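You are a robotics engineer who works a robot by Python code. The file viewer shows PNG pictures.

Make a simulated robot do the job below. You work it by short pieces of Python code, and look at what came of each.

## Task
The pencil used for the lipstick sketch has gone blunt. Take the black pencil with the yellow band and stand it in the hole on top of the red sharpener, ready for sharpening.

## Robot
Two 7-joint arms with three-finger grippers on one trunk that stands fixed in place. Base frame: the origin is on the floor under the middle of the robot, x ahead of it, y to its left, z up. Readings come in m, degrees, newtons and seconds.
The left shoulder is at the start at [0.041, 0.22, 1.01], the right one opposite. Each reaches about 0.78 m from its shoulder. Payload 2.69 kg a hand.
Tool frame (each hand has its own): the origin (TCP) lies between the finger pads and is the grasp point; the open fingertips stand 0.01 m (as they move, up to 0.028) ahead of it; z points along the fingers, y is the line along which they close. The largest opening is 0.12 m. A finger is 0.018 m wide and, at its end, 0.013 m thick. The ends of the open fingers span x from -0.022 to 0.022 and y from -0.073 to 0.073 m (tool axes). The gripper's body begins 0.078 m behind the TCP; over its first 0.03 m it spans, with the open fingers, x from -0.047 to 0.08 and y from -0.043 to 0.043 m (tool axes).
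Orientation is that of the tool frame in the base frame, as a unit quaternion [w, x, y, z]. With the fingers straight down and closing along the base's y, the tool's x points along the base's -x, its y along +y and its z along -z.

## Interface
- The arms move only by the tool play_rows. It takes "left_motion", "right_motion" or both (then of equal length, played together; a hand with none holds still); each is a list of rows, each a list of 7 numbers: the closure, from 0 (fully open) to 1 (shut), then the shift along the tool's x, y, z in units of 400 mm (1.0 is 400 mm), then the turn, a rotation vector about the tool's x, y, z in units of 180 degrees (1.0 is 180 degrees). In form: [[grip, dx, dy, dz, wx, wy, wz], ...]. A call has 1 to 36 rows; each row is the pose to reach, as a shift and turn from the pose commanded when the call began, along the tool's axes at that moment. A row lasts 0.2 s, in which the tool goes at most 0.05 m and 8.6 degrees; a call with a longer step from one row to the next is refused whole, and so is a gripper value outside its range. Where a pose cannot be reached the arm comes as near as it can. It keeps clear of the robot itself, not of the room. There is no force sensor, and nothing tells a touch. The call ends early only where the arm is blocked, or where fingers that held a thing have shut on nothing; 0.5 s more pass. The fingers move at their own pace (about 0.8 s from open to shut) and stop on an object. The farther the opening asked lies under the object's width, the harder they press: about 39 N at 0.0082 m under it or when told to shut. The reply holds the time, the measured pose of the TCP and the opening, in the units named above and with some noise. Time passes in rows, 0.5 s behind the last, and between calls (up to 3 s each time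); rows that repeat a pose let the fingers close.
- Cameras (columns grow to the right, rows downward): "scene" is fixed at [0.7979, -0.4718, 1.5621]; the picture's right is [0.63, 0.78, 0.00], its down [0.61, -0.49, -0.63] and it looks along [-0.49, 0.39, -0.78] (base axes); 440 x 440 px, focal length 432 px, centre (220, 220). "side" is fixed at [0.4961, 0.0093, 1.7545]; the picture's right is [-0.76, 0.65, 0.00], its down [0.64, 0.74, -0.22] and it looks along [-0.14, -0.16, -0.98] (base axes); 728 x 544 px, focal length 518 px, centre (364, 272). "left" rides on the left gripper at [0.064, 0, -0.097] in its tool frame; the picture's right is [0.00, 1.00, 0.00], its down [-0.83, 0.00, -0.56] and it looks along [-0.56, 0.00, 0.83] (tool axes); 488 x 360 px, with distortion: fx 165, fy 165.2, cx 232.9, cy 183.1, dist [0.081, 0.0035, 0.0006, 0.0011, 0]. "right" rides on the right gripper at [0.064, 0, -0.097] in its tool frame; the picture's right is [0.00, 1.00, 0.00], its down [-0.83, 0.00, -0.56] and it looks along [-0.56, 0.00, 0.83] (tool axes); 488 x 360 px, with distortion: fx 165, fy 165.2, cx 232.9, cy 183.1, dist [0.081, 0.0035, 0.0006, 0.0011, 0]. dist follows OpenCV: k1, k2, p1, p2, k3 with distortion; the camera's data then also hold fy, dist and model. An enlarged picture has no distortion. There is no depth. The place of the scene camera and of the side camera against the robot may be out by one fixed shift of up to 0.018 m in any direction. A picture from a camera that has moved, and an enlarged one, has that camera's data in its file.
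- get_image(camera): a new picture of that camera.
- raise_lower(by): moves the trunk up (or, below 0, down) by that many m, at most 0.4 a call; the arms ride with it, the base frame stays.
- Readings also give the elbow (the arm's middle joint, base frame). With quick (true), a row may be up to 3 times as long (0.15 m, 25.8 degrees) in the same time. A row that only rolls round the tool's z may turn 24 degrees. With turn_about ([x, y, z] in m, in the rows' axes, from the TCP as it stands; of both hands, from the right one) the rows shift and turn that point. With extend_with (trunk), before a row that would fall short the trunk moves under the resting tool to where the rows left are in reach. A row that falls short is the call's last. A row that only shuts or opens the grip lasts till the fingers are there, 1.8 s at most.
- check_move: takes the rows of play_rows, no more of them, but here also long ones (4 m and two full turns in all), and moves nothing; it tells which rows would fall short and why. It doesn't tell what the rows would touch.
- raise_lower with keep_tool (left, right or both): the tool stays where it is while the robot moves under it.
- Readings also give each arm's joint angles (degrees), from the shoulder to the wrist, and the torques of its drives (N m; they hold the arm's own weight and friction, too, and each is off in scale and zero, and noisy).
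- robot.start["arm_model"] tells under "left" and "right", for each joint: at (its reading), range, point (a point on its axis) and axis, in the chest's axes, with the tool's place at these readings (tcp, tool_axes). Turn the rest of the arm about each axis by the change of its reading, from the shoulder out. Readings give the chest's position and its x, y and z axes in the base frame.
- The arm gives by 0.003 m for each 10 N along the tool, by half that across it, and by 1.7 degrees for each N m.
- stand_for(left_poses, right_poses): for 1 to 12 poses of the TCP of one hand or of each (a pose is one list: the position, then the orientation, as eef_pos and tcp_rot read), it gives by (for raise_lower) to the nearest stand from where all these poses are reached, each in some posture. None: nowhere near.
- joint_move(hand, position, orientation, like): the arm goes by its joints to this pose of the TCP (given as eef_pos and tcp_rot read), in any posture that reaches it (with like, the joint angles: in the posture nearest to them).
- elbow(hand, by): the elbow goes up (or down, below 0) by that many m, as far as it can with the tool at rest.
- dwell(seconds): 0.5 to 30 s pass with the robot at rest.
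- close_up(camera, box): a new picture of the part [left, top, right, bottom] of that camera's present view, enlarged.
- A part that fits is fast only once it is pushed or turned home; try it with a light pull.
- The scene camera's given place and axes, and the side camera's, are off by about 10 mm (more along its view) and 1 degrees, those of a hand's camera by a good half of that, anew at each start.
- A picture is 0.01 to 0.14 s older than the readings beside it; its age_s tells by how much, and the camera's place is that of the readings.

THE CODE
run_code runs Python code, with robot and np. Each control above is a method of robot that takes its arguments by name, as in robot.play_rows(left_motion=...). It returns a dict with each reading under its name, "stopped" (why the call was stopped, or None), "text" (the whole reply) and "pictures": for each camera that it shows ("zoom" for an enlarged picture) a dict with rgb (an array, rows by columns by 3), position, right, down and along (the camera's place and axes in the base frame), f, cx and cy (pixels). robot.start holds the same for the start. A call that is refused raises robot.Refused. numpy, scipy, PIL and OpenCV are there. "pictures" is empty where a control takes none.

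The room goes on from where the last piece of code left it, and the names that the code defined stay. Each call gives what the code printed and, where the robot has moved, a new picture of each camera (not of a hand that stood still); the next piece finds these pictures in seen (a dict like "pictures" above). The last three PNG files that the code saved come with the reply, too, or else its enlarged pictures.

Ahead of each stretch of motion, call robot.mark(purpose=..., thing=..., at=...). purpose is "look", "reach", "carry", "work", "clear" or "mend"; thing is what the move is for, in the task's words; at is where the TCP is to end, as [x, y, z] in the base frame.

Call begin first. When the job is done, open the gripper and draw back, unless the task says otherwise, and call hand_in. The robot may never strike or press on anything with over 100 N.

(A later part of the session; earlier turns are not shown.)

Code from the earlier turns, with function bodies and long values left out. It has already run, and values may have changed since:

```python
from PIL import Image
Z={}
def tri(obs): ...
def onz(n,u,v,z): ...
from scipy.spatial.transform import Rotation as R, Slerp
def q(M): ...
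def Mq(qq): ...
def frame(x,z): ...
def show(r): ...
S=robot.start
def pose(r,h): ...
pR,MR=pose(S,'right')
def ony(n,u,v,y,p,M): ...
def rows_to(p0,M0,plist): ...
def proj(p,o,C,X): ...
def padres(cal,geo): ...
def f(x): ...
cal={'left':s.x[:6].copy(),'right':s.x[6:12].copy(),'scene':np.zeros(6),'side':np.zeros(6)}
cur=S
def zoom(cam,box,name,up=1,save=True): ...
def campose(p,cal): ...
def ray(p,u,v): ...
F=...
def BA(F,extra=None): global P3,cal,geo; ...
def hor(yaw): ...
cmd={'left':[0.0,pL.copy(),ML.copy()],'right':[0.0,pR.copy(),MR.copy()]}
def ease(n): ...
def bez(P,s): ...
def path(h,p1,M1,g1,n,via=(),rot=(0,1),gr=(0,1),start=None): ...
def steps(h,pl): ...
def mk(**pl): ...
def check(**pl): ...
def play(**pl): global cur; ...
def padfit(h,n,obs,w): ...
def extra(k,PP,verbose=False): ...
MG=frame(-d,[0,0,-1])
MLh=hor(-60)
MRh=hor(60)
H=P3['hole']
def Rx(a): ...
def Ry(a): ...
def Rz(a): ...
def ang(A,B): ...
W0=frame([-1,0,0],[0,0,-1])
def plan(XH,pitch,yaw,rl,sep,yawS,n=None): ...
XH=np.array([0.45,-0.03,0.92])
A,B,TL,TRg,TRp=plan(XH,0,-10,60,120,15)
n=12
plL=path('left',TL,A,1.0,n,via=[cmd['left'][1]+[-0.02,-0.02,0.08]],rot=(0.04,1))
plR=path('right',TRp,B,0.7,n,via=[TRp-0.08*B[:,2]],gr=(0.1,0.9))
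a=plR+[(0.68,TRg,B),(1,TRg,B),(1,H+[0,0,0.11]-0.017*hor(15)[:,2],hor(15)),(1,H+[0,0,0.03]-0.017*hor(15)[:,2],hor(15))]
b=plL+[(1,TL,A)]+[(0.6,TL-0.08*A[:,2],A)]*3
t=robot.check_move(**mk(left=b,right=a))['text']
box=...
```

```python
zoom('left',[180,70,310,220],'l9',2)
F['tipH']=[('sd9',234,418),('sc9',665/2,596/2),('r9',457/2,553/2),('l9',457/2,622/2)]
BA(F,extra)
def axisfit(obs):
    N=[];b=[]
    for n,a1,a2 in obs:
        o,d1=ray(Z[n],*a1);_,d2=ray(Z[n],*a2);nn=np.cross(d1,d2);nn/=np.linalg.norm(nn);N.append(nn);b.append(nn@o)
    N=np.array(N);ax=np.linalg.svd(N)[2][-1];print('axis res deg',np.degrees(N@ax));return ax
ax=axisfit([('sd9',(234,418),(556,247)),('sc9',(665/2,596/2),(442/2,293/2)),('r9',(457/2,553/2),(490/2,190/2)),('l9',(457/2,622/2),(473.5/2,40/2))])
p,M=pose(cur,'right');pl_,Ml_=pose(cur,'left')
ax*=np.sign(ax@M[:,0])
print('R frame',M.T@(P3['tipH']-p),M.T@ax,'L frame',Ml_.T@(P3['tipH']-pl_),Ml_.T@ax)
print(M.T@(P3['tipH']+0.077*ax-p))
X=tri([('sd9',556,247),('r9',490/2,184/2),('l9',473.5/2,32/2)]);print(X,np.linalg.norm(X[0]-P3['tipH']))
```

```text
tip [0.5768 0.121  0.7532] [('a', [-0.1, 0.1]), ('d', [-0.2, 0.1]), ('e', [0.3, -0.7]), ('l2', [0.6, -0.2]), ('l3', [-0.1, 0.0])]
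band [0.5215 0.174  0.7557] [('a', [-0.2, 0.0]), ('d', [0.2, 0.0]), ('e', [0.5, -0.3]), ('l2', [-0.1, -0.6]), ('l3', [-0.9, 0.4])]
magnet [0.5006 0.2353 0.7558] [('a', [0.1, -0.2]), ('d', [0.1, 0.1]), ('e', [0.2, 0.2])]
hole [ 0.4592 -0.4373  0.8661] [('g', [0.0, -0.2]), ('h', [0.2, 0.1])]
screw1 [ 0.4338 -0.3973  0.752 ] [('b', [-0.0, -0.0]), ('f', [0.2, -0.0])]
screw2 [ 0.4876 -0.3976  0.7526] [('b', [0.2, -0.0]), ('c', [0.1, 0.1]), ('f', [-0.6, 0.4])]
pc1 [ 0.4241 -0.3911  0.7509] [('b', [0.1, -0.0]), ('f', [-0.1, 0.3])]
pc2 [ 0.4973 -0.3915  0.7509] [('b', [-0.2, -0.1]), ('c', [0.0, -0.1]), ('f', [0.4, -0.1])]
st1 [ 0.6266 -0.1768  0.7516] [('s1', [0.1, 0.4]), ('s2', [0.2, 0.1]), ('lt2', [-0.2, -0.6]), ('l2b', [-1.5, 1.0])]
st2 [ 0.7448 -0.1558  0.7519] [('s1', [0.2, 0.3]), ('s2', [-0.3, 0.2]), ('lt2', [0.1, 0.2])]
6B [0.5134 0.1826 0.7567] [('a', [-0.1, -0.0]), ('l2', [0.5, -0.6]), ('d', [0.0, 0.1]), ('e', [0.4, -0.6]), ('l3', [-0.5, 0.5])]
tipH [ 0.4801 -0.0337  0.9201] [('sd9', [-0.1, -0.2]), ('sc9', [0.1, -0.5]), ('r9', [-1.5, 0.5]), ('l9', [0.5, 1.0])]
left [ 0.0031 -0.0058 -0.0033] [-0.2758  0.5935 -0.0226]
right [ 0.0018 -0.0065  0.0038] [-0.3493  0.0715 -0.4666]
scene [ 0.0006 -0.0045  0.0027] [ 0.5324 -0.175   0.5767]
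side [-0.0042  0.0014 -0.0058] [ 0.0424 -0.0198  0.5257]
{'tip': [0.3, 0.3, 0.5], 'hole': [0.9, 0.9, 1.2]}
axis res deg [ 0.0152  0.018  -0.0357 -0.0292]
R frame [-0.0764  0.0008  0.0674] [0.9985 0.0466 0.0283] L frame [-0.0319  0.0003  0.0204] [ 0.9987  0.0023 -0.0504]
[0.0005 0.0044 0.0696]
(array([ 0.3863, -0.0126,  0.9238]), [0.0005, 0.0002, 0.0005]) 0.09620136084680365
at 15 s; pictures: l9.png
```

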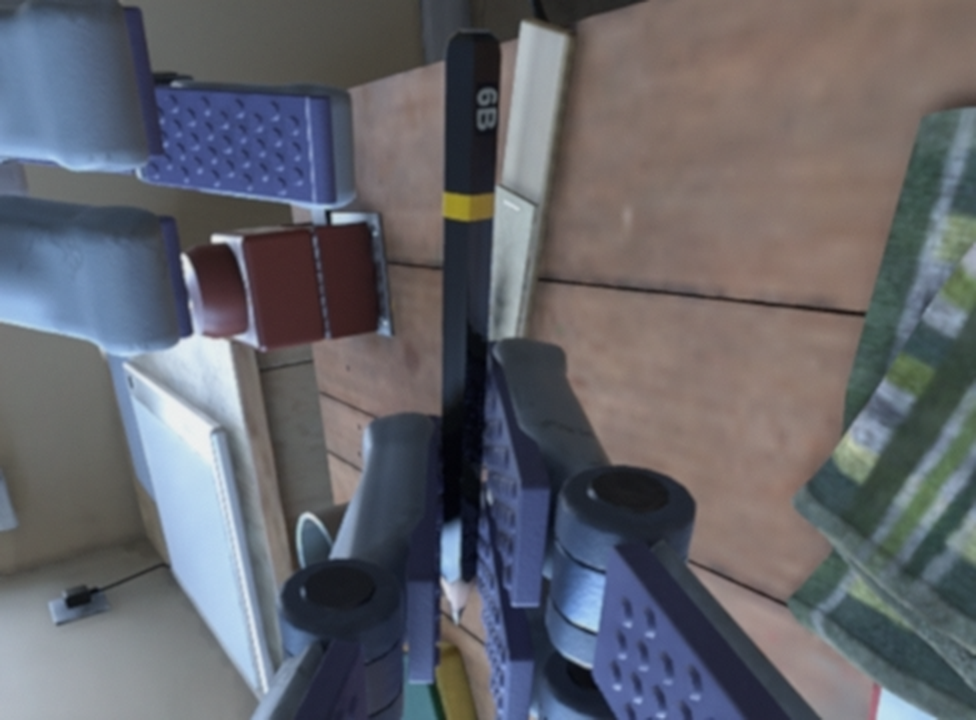

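```python
B2=frame(ax,B[:,2])
TRg=P3['tipH']+0.078*ax-0.017*B2[:,2]+0.0005*B2[:,1]
pl=path('right',TRg,B2,0.8,4,via=[TRg-0.025*B2[:,2]])
check(right=pl)
robot.mark(purpose='reach',thing='black pencil with the yellow band',at=[float(v) for v in TRg])
play(right=pl)
zoom('side',box('side',XH+[-0.02,-0.0,0],40),'sd10')
zoom('scene',box('scene',XH+[-0.02,-0.0,0],36),'sc10',2)
zoom('right',[185,120,305,240],'r10',2)
```

```text
{'right': (np.float64(0.016969845626054247), np.float64(0.8116317343732341))} every row is in reach
time_s: 16.4
left_eef_pos: [0.4524, -0.0119, 0.93]
left_tcp_rot: [-0.045, 0.075, 0.863, -0.497]
left_width: 0.0068
left_joint angles: [119.0, 35.4, 84.8, 86.1, -30.9, -55.6, 22.8]
left_joint torques: [14.66, -0.13, 8.08, -0.99, 0.99, 0.48, -0.03]
left_elbow: [0.294, 0.3677, 1.0399]
right_eef_pos: [0.4013, -0.0319, 0.9309]
right_tcp_rot: [0.031, 0.094, 0.861, 0.499]
right_width: 0.0231
right_joint angles: [125.8, 55.9, 79.4, 120.0, -53.5, -31.6, 58.6]
right_joint torques: [10.92, 0.24, 7.5, -1.08, 0.34, 1.02, 0.06]
right_elbow: [0.2255, -0.4467, 1.0505]
right joints allow a turn about the tool's z of: [210.0, -240.0]
trunk travel left (down, up): [-0.378, 0.06]
chest position: [0.0233, -0.0, 1.0182]
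chest axes: [[0.9293, 0.0, -0.3693], [0.0, 1.0, 0.0], [0.3693, 0.0, 0.9293]]
right err [-0.0002 -0.0008 -0.0003] [0.0009 0.0574 0.1818]
at 16 s; pictures: scene, right, side, sd10.png, sc10.png, r10.png
```

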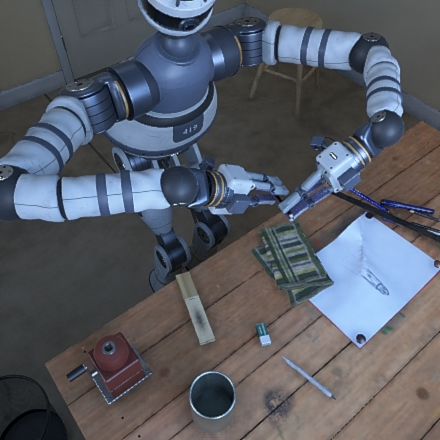

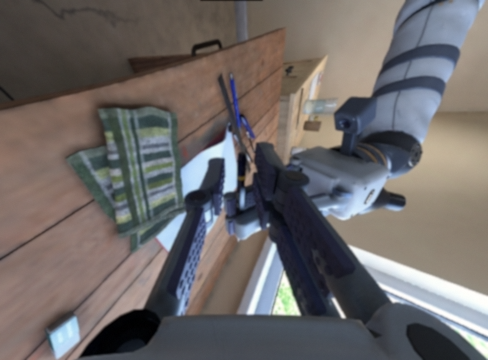

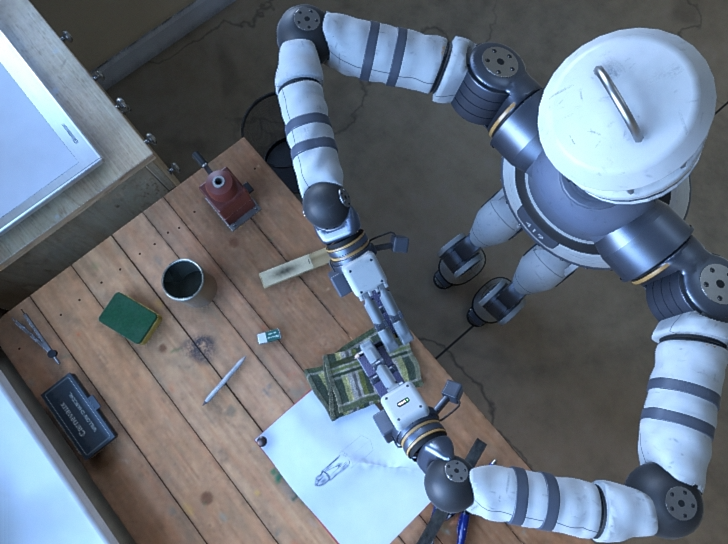

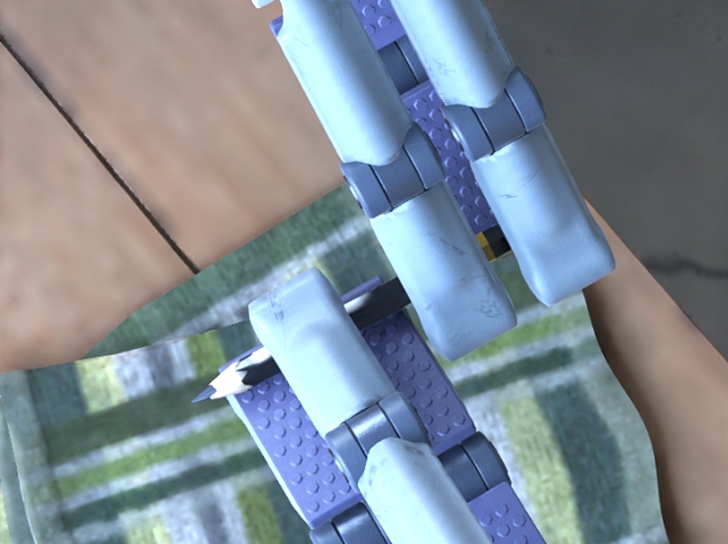

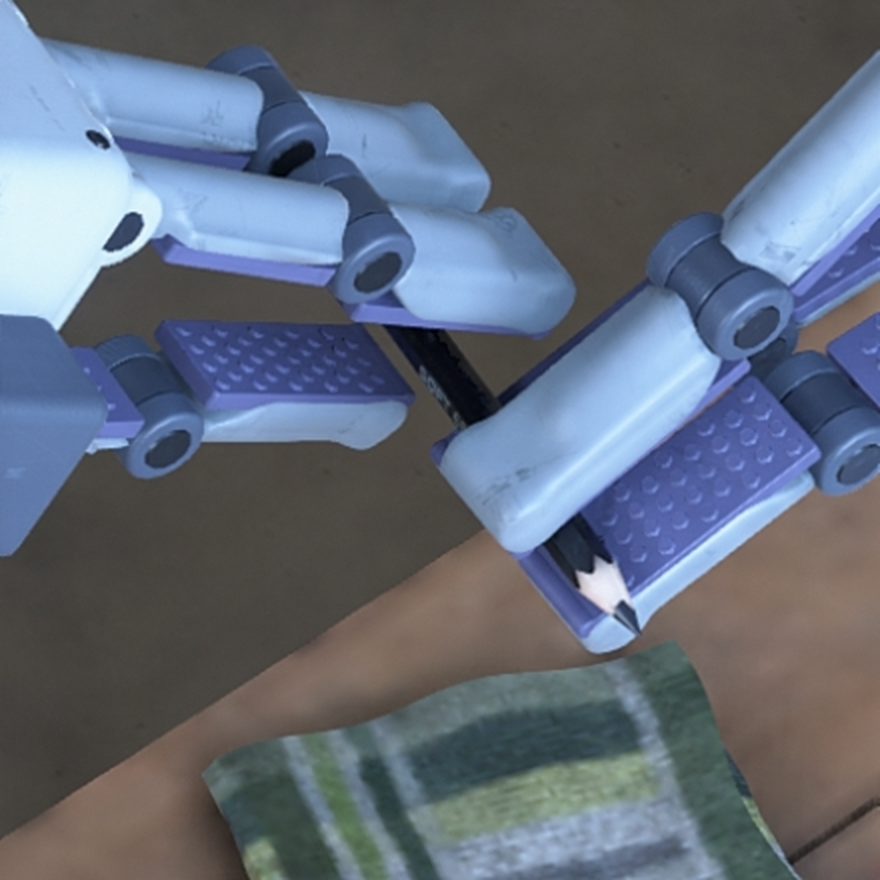

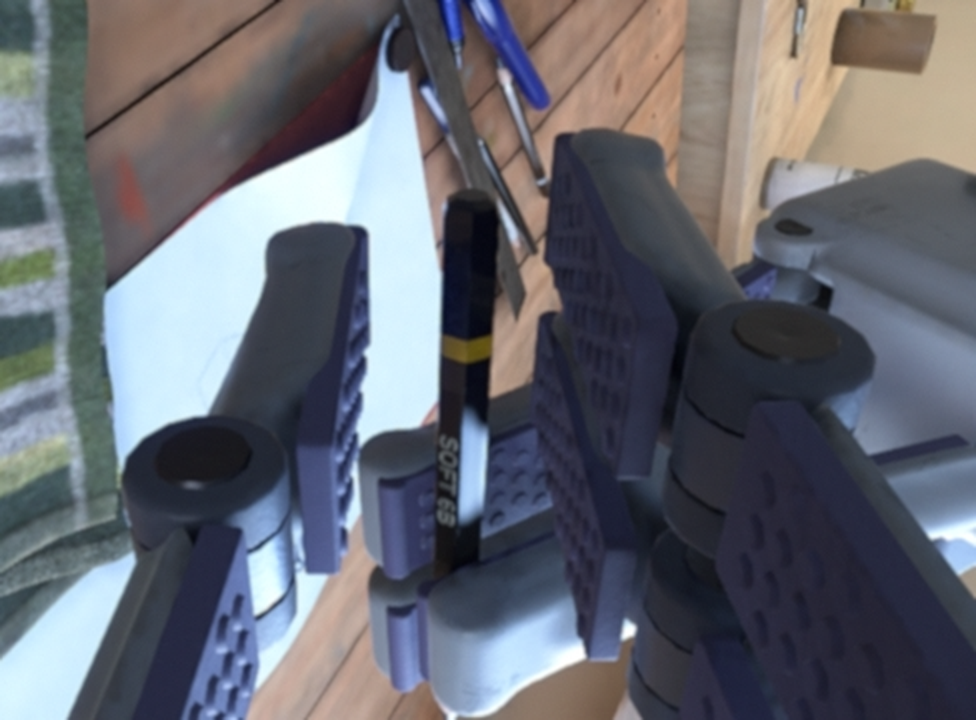

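```python
robot.mark(purpose='reach',thing='black pencil with the yellow band',at=[float(v) for v in TRg])
play(right=[(1.0,TRg,B2)])
zoom('scene',box('scene',XH+[-0.02,-0.0,0],36),'sc11',2)
zoom('right',[185,120,305,240],'r11',2)
```

```text
time_s: 17.0
left_eef_pos: [0.4523, -0.0123, 0.9296]
left_tcp_rot: [-0.045, 0.074, 0.863, -0.497]
left_width: 0.0068
left_joint angles: [119.0, 35.4, 84.7, 86.2, -31.0, -55.5, 22.8]
left_joint torques: [15.8, -0.11, 8.43, -1.2, 1.14, 0.55, -0.02]
left_elbow: [0.294, 0.3677, 1.0399]
right_eef_pos: [0.4014, -0.0317, 0.9311]
right_tcp_rot: [0.031, 0.093, 0.861, 0.5]
right_width: 0.0069
right_joint angles: [125.8, 55.9, 79.4, 120.0, -53.5, -31.6, 58.5]
right_joint torques: [11.19, -0.21, 6.8, -0.8, 0.21, 0.77, 0.12]
right_elbow: [0.2255, -0.4467, 1.0505]
right joints allow a turn about the tool's z of: [210.0, -240.0]
trunk travel left (down, up): [-0.378, 0.06]
chest position: [0.0233, -0.0, 1.0182]
chest axes: [[0.9293, 0.0, -0.3693], [0.0, 1.0, 0.0], [0.3693, 0.0, 0.9293]]
right err [-0.0001 -0.0006 -0.0001] [ 0.0958 -0.0107  0.284 ]
at 17 s; pictures: scene, right, side, sc11.png, r11.png
```

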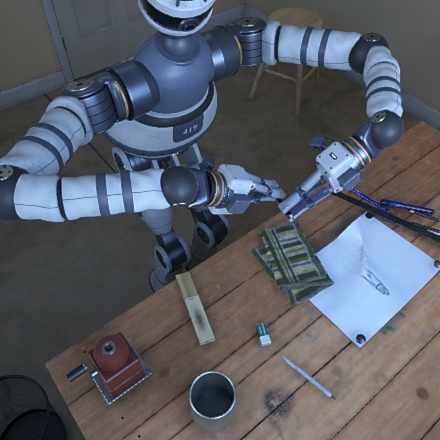

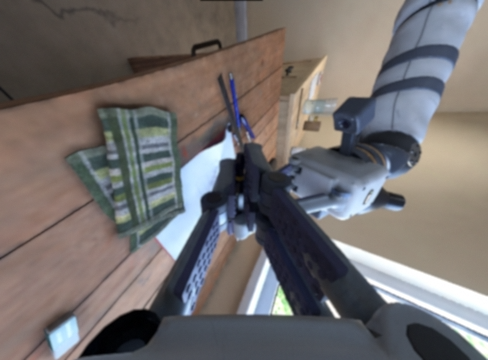

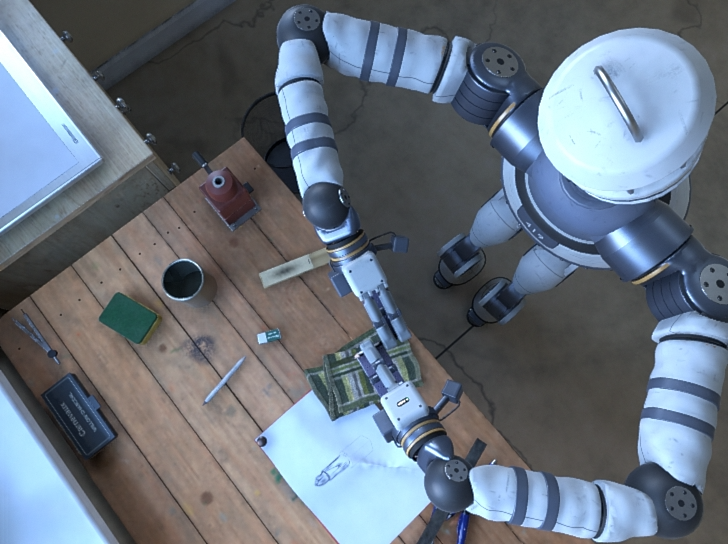

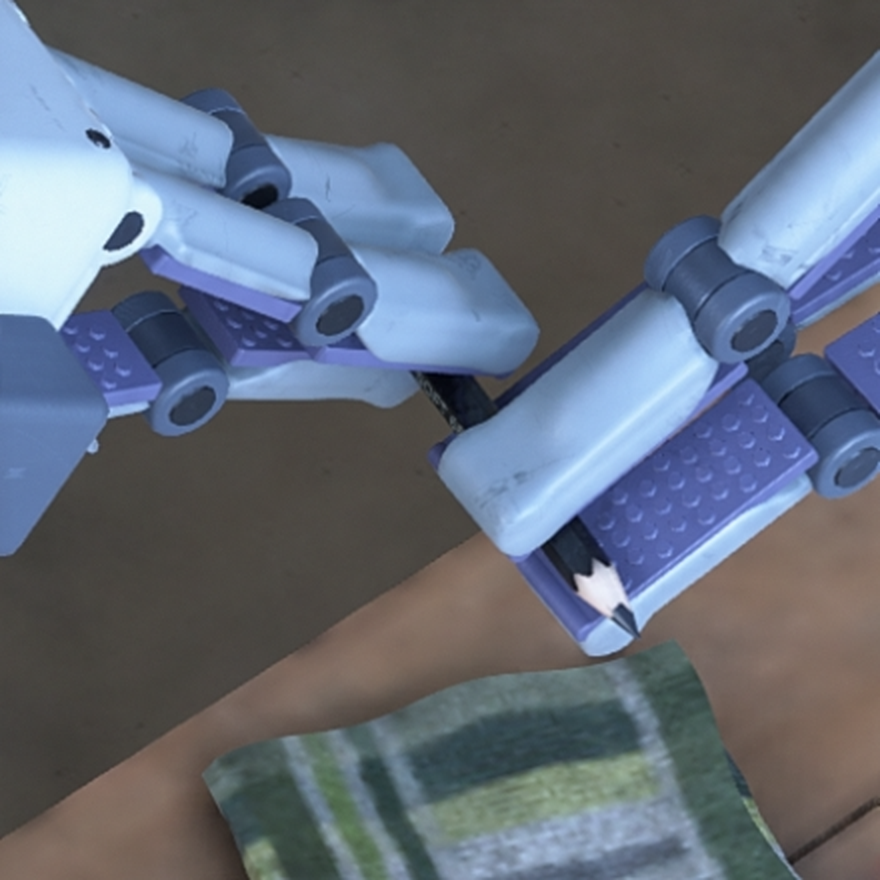

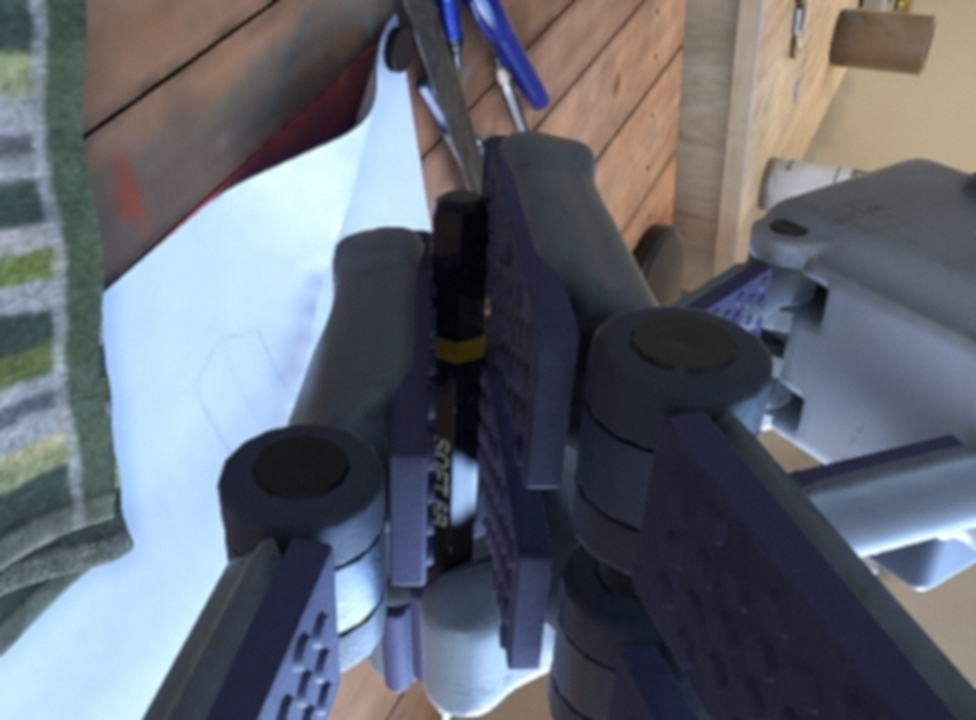

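```python
TLb=TL-0.11*A[:,2]+[-0.04,0.01,0]
pl=[(0.72,TL,A)]+path('left',TLb,A,0.0,5,via=[TL-0.07*A[:,2]],gr=(0.15,0.8),start=(0.72,TL,A))
check(left=pl)
robot.mark(purpose='clear',thing='black pencil with the yellow band',at=[float(v) for v in TLb])
play(left=pl)
zoom('side',box('side',XH+[-0.02,-0.0,0],40),'sd12')
zoom('scene',box('scene',XH+[-0.02,-0.0,0],36),'sc12',2)
zoom('left',[180,90,300,210],'l12',2)
zoom('right',[185,135,305,255],'r12',2,save=False)
```

```text
{'left': (np.float64(0.0314364989670766), np.float64(2.4262504537358192e-14))} every row is in reach
time_s: 19.1
left_eef_pos: [0.4298, 0.093, 0.9851]
left_tcp_rot: [-0.043, 0.076, 0.863, -0.497]
left_width: 0.1195
left_joint angles: [124.9, 51.3, 87.6, 90.7, -28.2, -69.0, 23.0]
left_joint torques: [12.7, -2.03, 7.61, -1.39, 1.13, 0.42, -0.06]
left_elbow: [0.2407, 0.432, 1.0531]
right_eef_pos: [0.4014, -0.032, 0.9308]
right_tcp_rot: [0.03, 0.093, 0.861, 0.499]
right_width: 0.0069
right_joint angles: [125.9, 55.9, 79.4, 120.0, -53.5, -31.6, 58.6]
right_joint torques: [12.01, -0.79, 7.39, -0.95, 0.29, 1.11, 0.06]
right_elbow: [0.2255, -0.4467, 1.0505]
left joints allow a turn about the tool's z of: [210.0, -220.0]
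trunk travel left (down, up): [-0.378, 0.06]
chest position: [0.0232, -0.0003, 1.0166]
chest axes: [[0.9288, 0.0, -0.3705], [0.0, 1.0, 0.0], [0.3705, 0.0, 0.9288]]
left err [-0.0001  0.0004 -0.0009] [ 0.1163 -0.0977 -0.0217]
at 19 s; pictures: scene, left, side, sd12.png, sc12.png, l12.png
```

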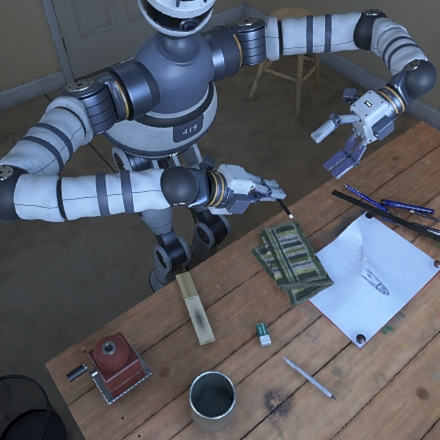

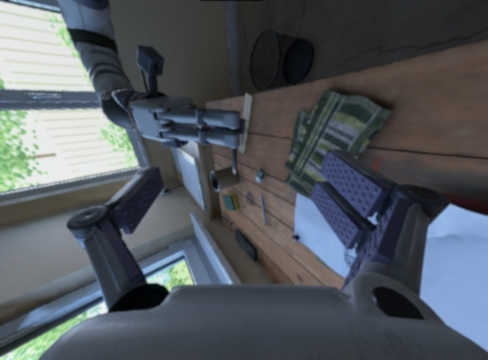

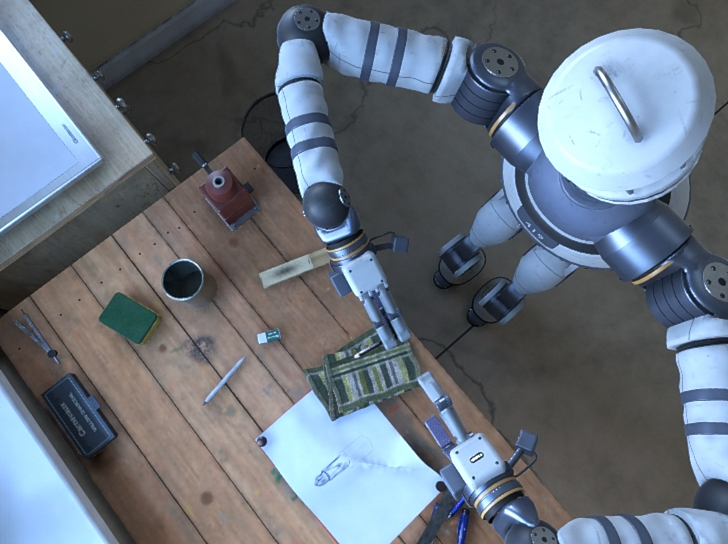

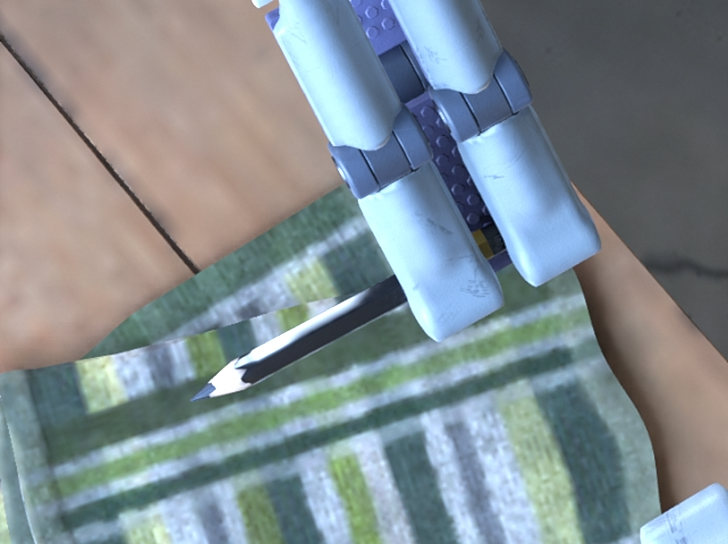

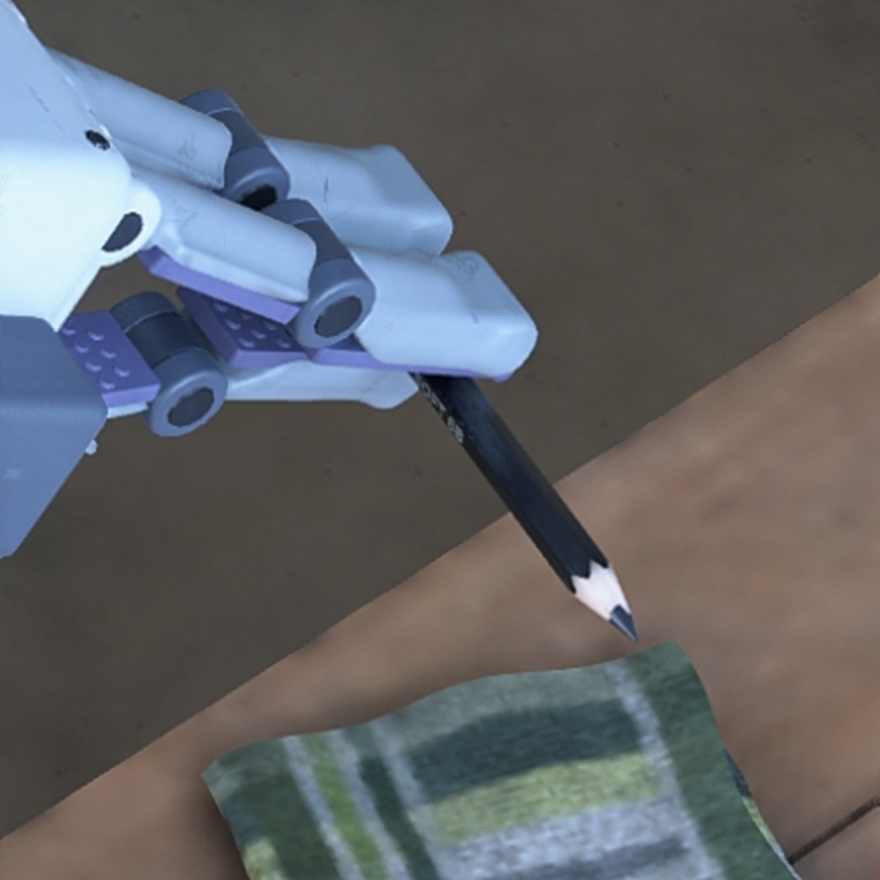

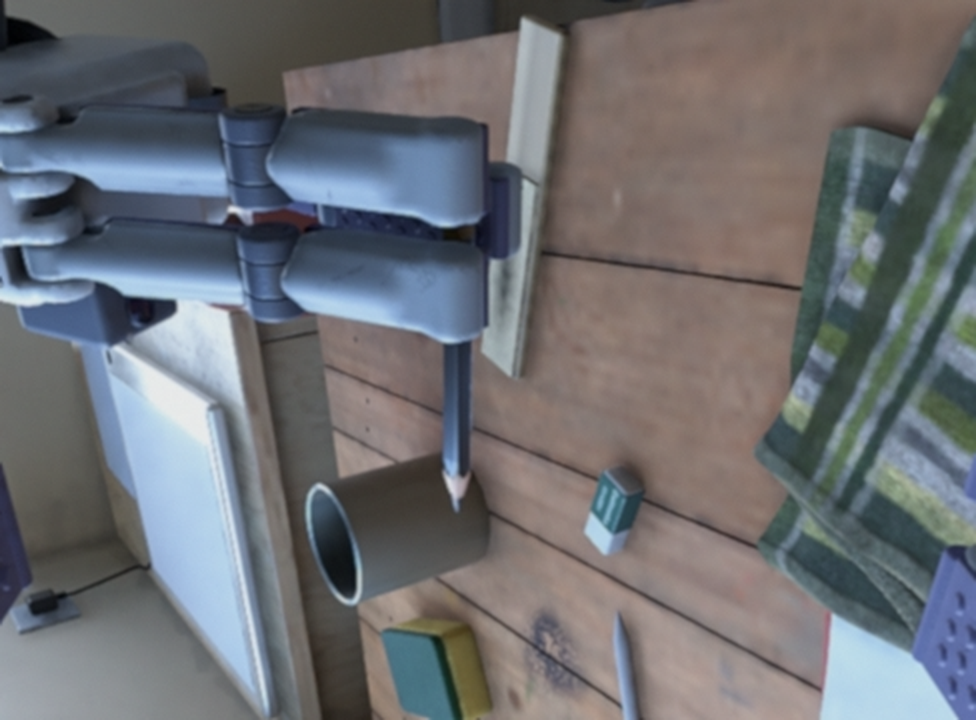

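```python
p,M=pose(cur,'right')
X=tri([('sd12',191,401),('sc12',637/2,642/2),('l12',456/2,512/2)]);tipT=M.T@(X[0]-p)
ax=axisfit([('sd12',(191,401),(402,288.5)),('sc12',(637/2,642/2),(447/2,385/2)),('l12',(456/2,512/2),(457.5/2,345/2))])
ax*=np.sign(ax@M[:,0]);axT=M.T@ax
print(X,tipT,axT)
H=P3['hole'].copy()
Pen=frame(axT,[0,0,1])
MS=hor(15)@Pen.T
TS=H+[0,0,0.016]-MS@tipT
pl=path('right',TS,MS,1.0,19,via=[TS+[-0.0,0.10,0.05]])
check(right=pl)
for g,pp,MM in pl: print(pp,pp+MM@tipT,pp-0.22*MM[:,2])
print(robot.check_move(**mk(right=pl+[(1,TS-[0,0,0.065],MS),(0.5,TS-[0,0,0.05]-0.09*MS[:,2],MS)]))['text'])
```

```text
axis res deg [-0.0538  0.0445  0.0286]
(array([ 0.4801, -0.0342,  0.9195]), [0.0006, 0.0005, 0.0004]) [-0.0781 -0.0006  0.0151] [ 0.9995 -0.0031  0.0318]
{'right': (np.float64(0.0327523981915744), np.float64(8.436908130860148))} every row is in reach
[ 0.4035 -0.0457  0.9349] [ 0.4818 -0.0503  0.9219] [ 0.367  -0.2359  1.0392]
[ 0.4063 -0.0658  0.9398] [ 0.4839 -0.0731  0.9243] [ 0.3646 -0.2591  1.0362]
[ 0.4096 -0.0905  0.9456] [ 0.4862 -0.1008  0.9266] [ 0.3609 -0.2868  1.0319]
[ 0.4133 -0.1185  0.9518] [ 0.4882 -0.1321  0.9287] [ 0.3557 -0.3172  1.0266]
[ 0.4173 -0.1489  0.958 ] [ 0.4898 -0.1657  0.9301] [ 0.349  -0.3486  1.0201]
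[ 0.4213 -0.1806  0.9639] [ 0.4908 -0.2003  0.9306] [ 0.3406 -0.3793  1.0128]
[ 0.4253 -0.2127  0.9692] [ 0.4909 -0.2346  0.93  ] [ 0.3307 -0.4081  1.0048]
[ 0.429  -0.2443  0.9735] [ 0.4902 -0.2676  0.9284] [ 0.3196 -0.4338  0.9967]
[ 0.4324 -0.2747  0.9768] [ 0.4886 -0.2984  0.9257] [ 0.3077 -0.4556  0.9888]
[ 0.4354 -0.3034  0.9788] [ 0.4861 -0.3265  0.9221] [ 0.2956 -0.4732  0.9816]
[ 0.438  -0.3298  0.9796] [ 0.4831 -0.3512  0.9177] [ 0.2837 -0.4865  0.9752]
[ 0.4401 -0.3536  0.9791] [ 0.4796 -0.3724  0.9127] [ 0.2725 -0.4958  0.97  ]
[ 0.4418 -0.3745  0.9776] [ 0.4759 -0.3901  0.9075] [ 0.2625 -0.5015  0.966 ]
[ 0.443  -0.3926  0.9752] [ 0.4722 -0.4045  0.9022] [ 0.2538 -0.5043  0.9632]
[ 0.4438 -0.4078  0.9722] [ 0.4687 -0.4157  0.897 ] [ 0.2467 -0.5049  0.9614]
[ 0.4444 -0.4203  0.9688] [ 0.4656 -0.4242  0.8923] [ 0.2411 -0.5041  0.9605]
[ 0.4447 -0.43    0.9655] [ 0.4628 -0.4304  0.8881] [ 0.237  -0.5024  0.9601]
[ 0.4448 -0.4372  0.9625] [ 0.4607 -0.4347  0.8846] [ 0.2341 -0.5006  0.9601]
[ 0.4448 -0.4421  0.9602] [ 0.4592 -0.4373  0.8821] [ 0.2323 -0.499   0.9602]
every row is in reach
at 19 s; pictures: scene, side
```

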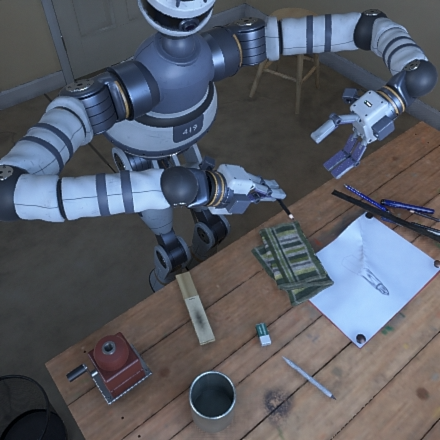

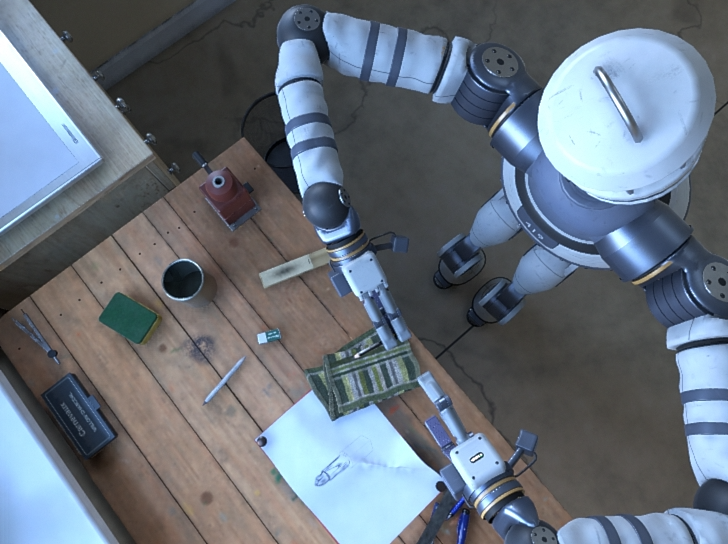

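```python
robot.mark(purpose='carry',thing='black pencil with the yellow band',at=[float(v) for v in TS])
play(right=pl)
zoom('side',[185,140,245,200],'sd13')
zoom('scene',[78,312,133,367],'sc13',2)
zoom('right',[200,190,290,280],'r13',2)
```

```text
time_s: 23.4
left_eef_pos: [0.4299, 0.093, 0.9854]
left_tcp_rot: [-0.044, 0.076, 0.863, -0.497]
left_width: 0.1195
left_joint angles: [124.4, 51.1, 87.5, 90.3, -28.1, -69.1, 22.6]
left_joint torques: [13.31, -1.56, 7.54, -1.07, 1.07, 0.45, -0.01]
left_elbow: [0.2407, 0.4299, 1.0562]
right_eef_pos: [0.4452, -0.4408, 0.9596]
right_tcp_rot: [-0.095, 0.701, 0.095, 0.7]
right_width: 0.0069
right_joint angles: [116.8, 110.5, 75.6, 116.8, 35.2, -11.2, 48.4]
right_joint torques: [4.27, -0.99, 7.57, 0.43, 0.12, -1.01, -0.03]
right_elbow: [-0.0356, -0.5032, 0.9994]
right joints allow a turn about the tool's z of: [150.0, -320.0]
trunk travel left (down, up): [-0.378, 0.06]
chest position: [0.0223, 0.0003, 1.0201]
chest axes: [[0.9309, 0.0, -0.3653], [0.0, 1.0, 0.0], [0.3653, 0.0, 0.9309]]
right err [ 0.0004  0.0013 -0.0006] [-0.1798  0.0343  0.4465]
at 23 s; pictures: scene, right, side, sd13.png, sc13.png, r13.png
```

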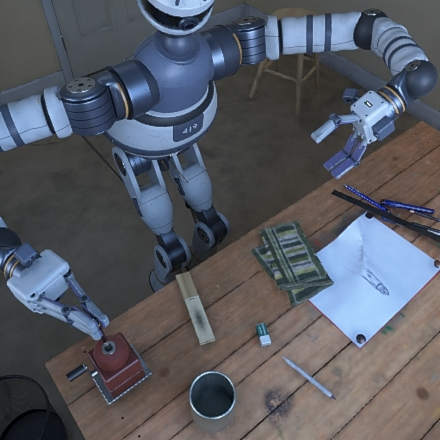

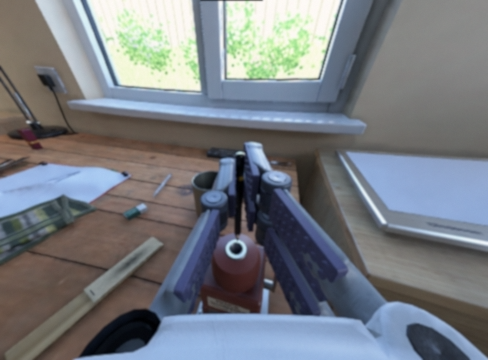

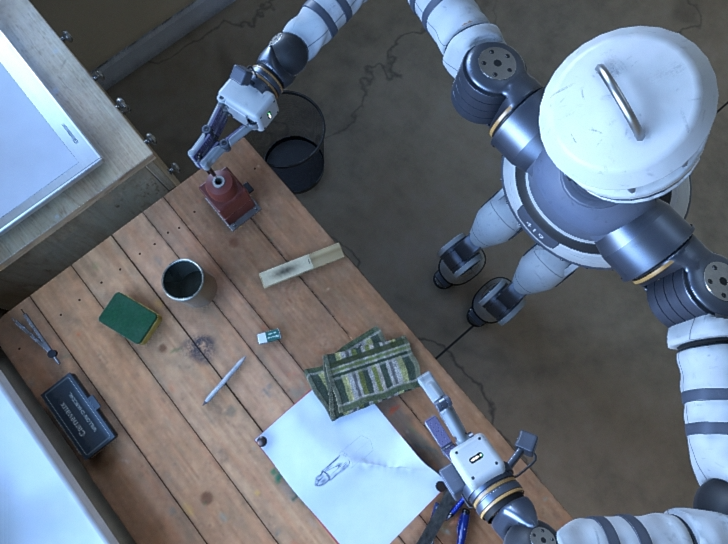

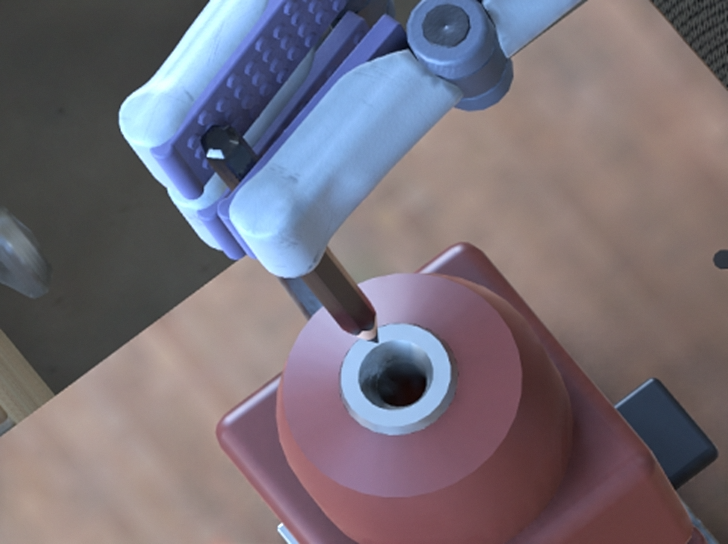

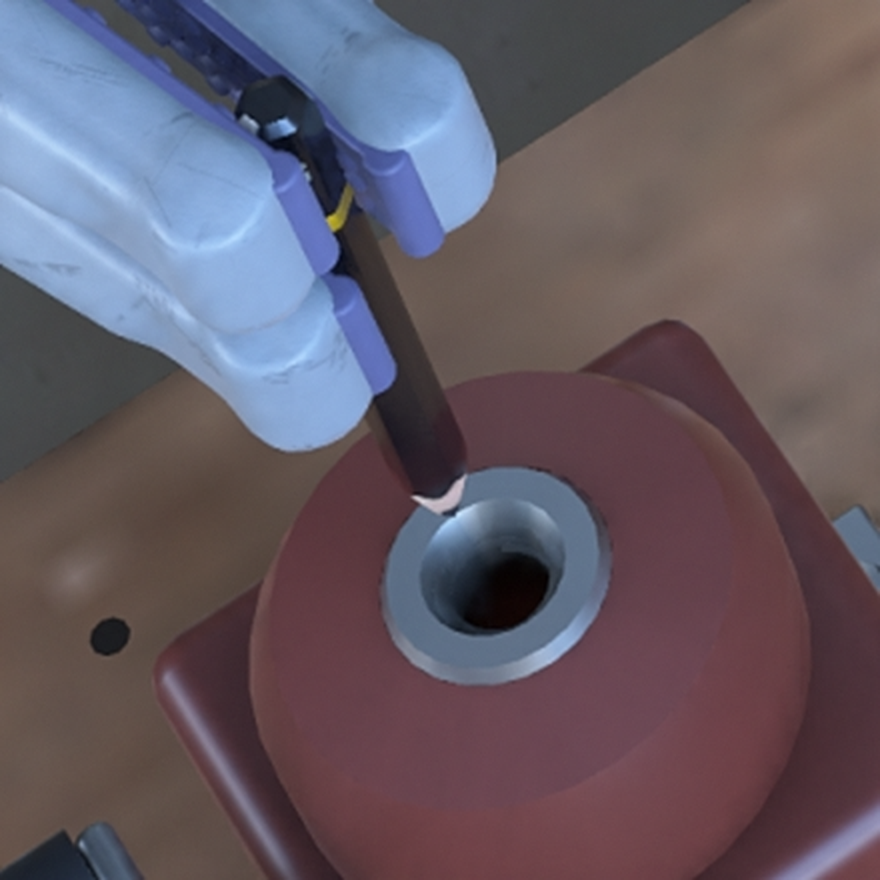

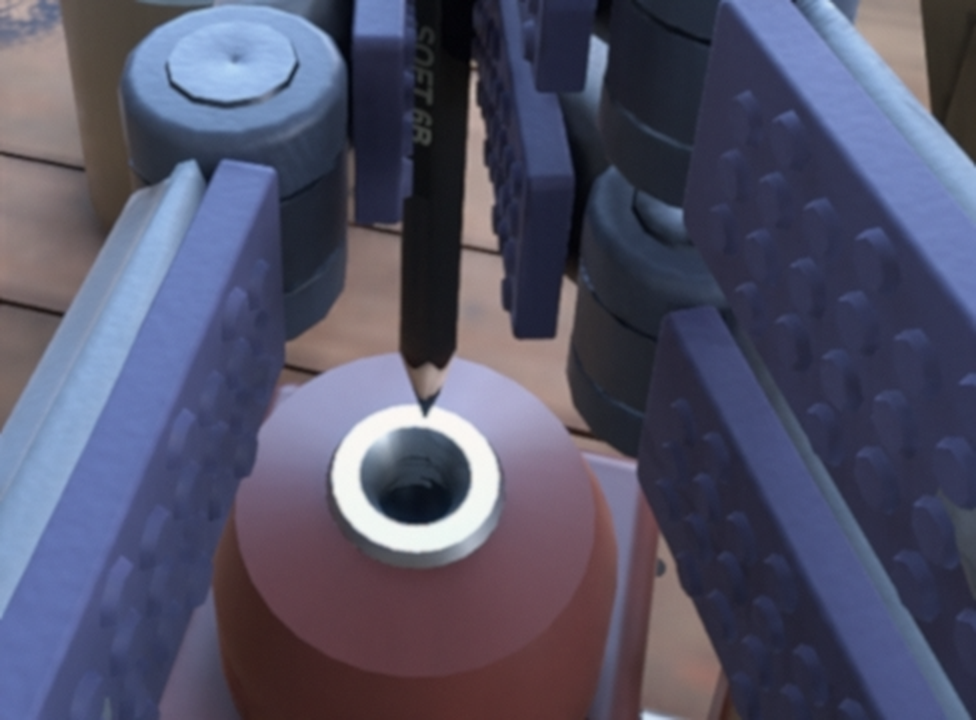

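```python
Xt=tri([('sd13',378,345),('sc13',452/2,517/2),('r13',425/2,416/2)])
Xh=tri([('sd13',395,374),('sc13',493/2,566/2),('r13',416/2,474/2)])
print(Xt,Xh,Xt[0]-Xh[0])
print(tri([('sd13',378,345),('sc13',452/2,517/2)])[0]-tri([('sd13',395,374),('sc13',493/2,566/2)])[0])
ax=axisfit([('sd13',(378,345),(220,141)),('sc13',(452/2,517/2),(270/2,101/2)),('r13',(425/2,416/2),(438/2,100/2))]);ax*=np.sign(ax[2]);print(ax)
Xb=tri([('sd13',220,141),('sc13',270/2,101/2)]);print(Xb[0]-tri([('sd13',378,345),('sc13',452/2,517/2)])[0])
print('mouth',np.linalg.norm(onz('r13',360/2,476/2,Xh[0][2])-onz('r13',472/2,476/2,Xh[0][2])))
p,M=pose(cur,'right');print(M.T@(Xt[0]-p))
```

```text
(array([ 0.4594, -0.4373,  0.8818]), [0.0009, 0.0016, 0.001]) (array([ 0.4601, -0.4362,  0.8689]), [0.0006, 0.0012, 0.0009]) [-0.0007 -0.0011  0.0129]
[-0.0009 -0.0011  0.0122]
axis res deg [0.1123 0.3197 0.3274]
[0.0225 0.0064 0.9997]
[0.0021 0.001  0.0971]
mouth 0.014651985686040044
[-0.0778  0.0004  0.0147]
at 23 s; pictures: none, as the robot has not moved
```

```python
def bright(n,up=1,g=0.45):
    a=(255*(Z[n]['rgb']/255.)**g).astype(np.uint8);im=Image.fromarray(a);im.resize((im.width*up,im.height*up),Image.LANCZOS).save(n+'_b.png')
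zoom('side',[210,173,226,189],'hb1',save=False);zoom('scene',[100,339,118,357],'hb2',save=False);zoom('right',[224,237,248,261],'hb3',save=False)
bright('hb1');bright('hb2',2);bright('hb3',2)
```

```text
at 23 s; pictures: hb1_b.png, hb2_b.png, hb3_b.png
```

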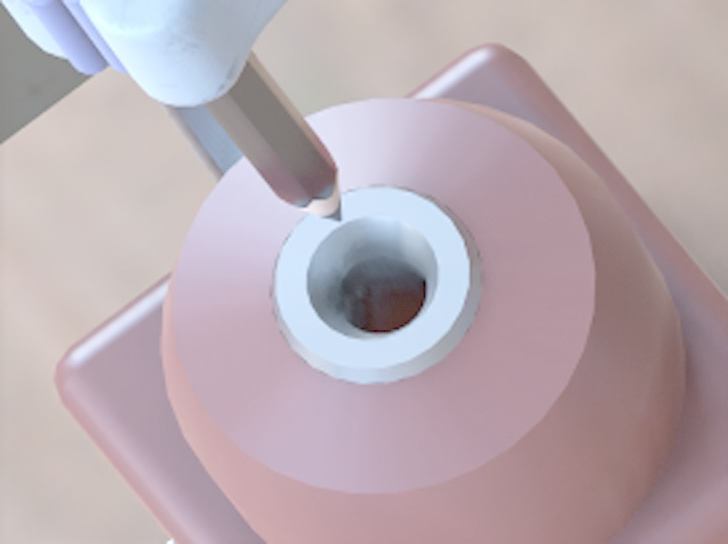

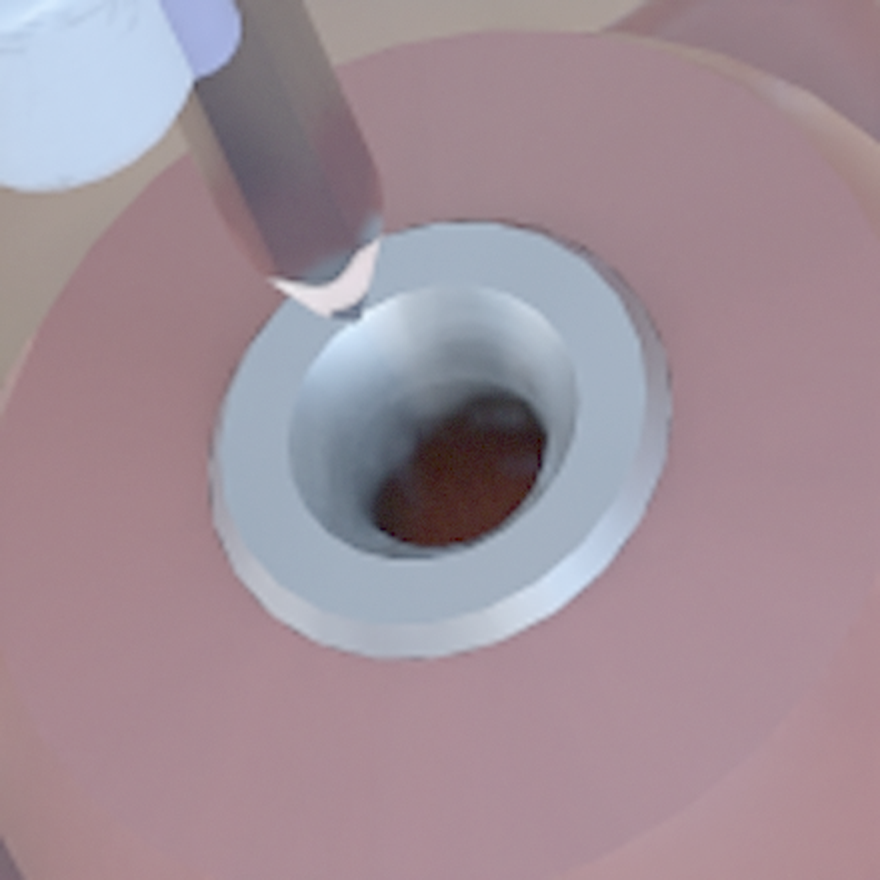

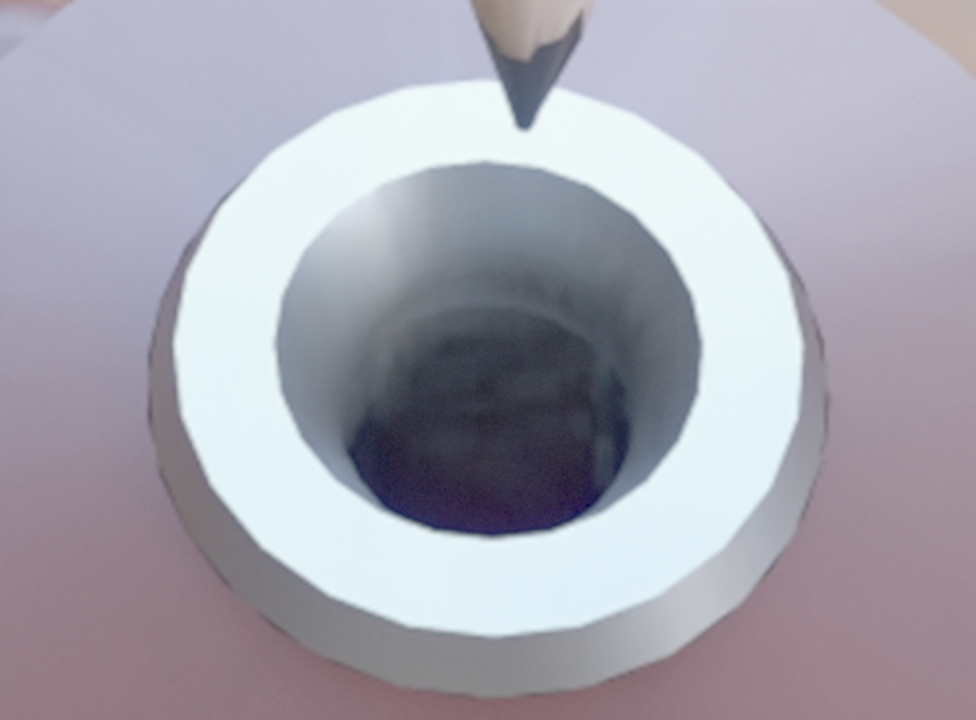

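```python
tipT=np.array([-0.0779,0.0,0.0148])
tipc=cmd['right'][1]+cmd['right'][2]@tipT
MS2=Rx(0.3)@Ry(-0.8)@MS
corr=np.array([0.0008,0.0012,0])
zmouth=tipc[2]-0.0127
def at_depth(dd):
    t=tipc+corr;t[2]=zmouth-dd;return t-MS2@tipT
pl=[(1.0,at_depth(dd),MS2) for dd in(-0.009,-0.003,0.003,0.009,0.014,0.018,0.021,0.024)]
robot.mark(purpose='carry',thing='black pencil with the yellow band',at=[float(v) for v in pl[-1][1]])
play(right=pl)
zoom('side',[185,140,245,200],'sd14')
zoom('scene',[78,312,133,367],'sc14',2)
zoom('right',[180,135,300,265],'r14',2)
```

```text
time_s: 25.3
left_eef_pos: [0.4299, 0.0929, 0.9853]
left_tcp_rot: [-0.044, 0.076, 0.863, -0.497]
left_width: 0.1195
left_joint angles: [124.4, 51.1, 87.5, 90.3, -28.1, -69.1, 22.6]
left_joint torques: [13.16, -1.43, 7.78, -1.24, 1.11, 0.46, -0.03]
left_elbow: [0.2407, 0.4299, 1.0562]
right_eef_pos: [0.4452, -0.4395, 0.9231]
right_tcp_rot: [-0.098, 0.694, 0.093, 0.707]
right_width: 0.0069
right_joint angles: [130.0, 110.9, 58.3, 114.5, 39.6, -14.2, 37.9]
right_joint torques: [3.55, -2.62, 8.17, 1.42, 0.12, -1.24, 0.05]
right_elbow: [-0.0327, -0.5006, 0.9736]
right joints allow a turn about the tool's z of: [160.0, -300.0]
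trunk travel left (down, up): [-0.378, 0.06]
chest position: [0.0223, 0.0003, 1.0201]
chest axes: [[0.9309, 0.0, -0.3654], [0.0, 1.0, 0.0], [0.3654, 0.0, 0.9309]]
right err [ 0.0007  0.0018 -0.0002] [ 0.0664 -0.2392  0.5269]
at 25 s; pictures: scene, right, side, sd14.png, sc14.png, r14.png
```

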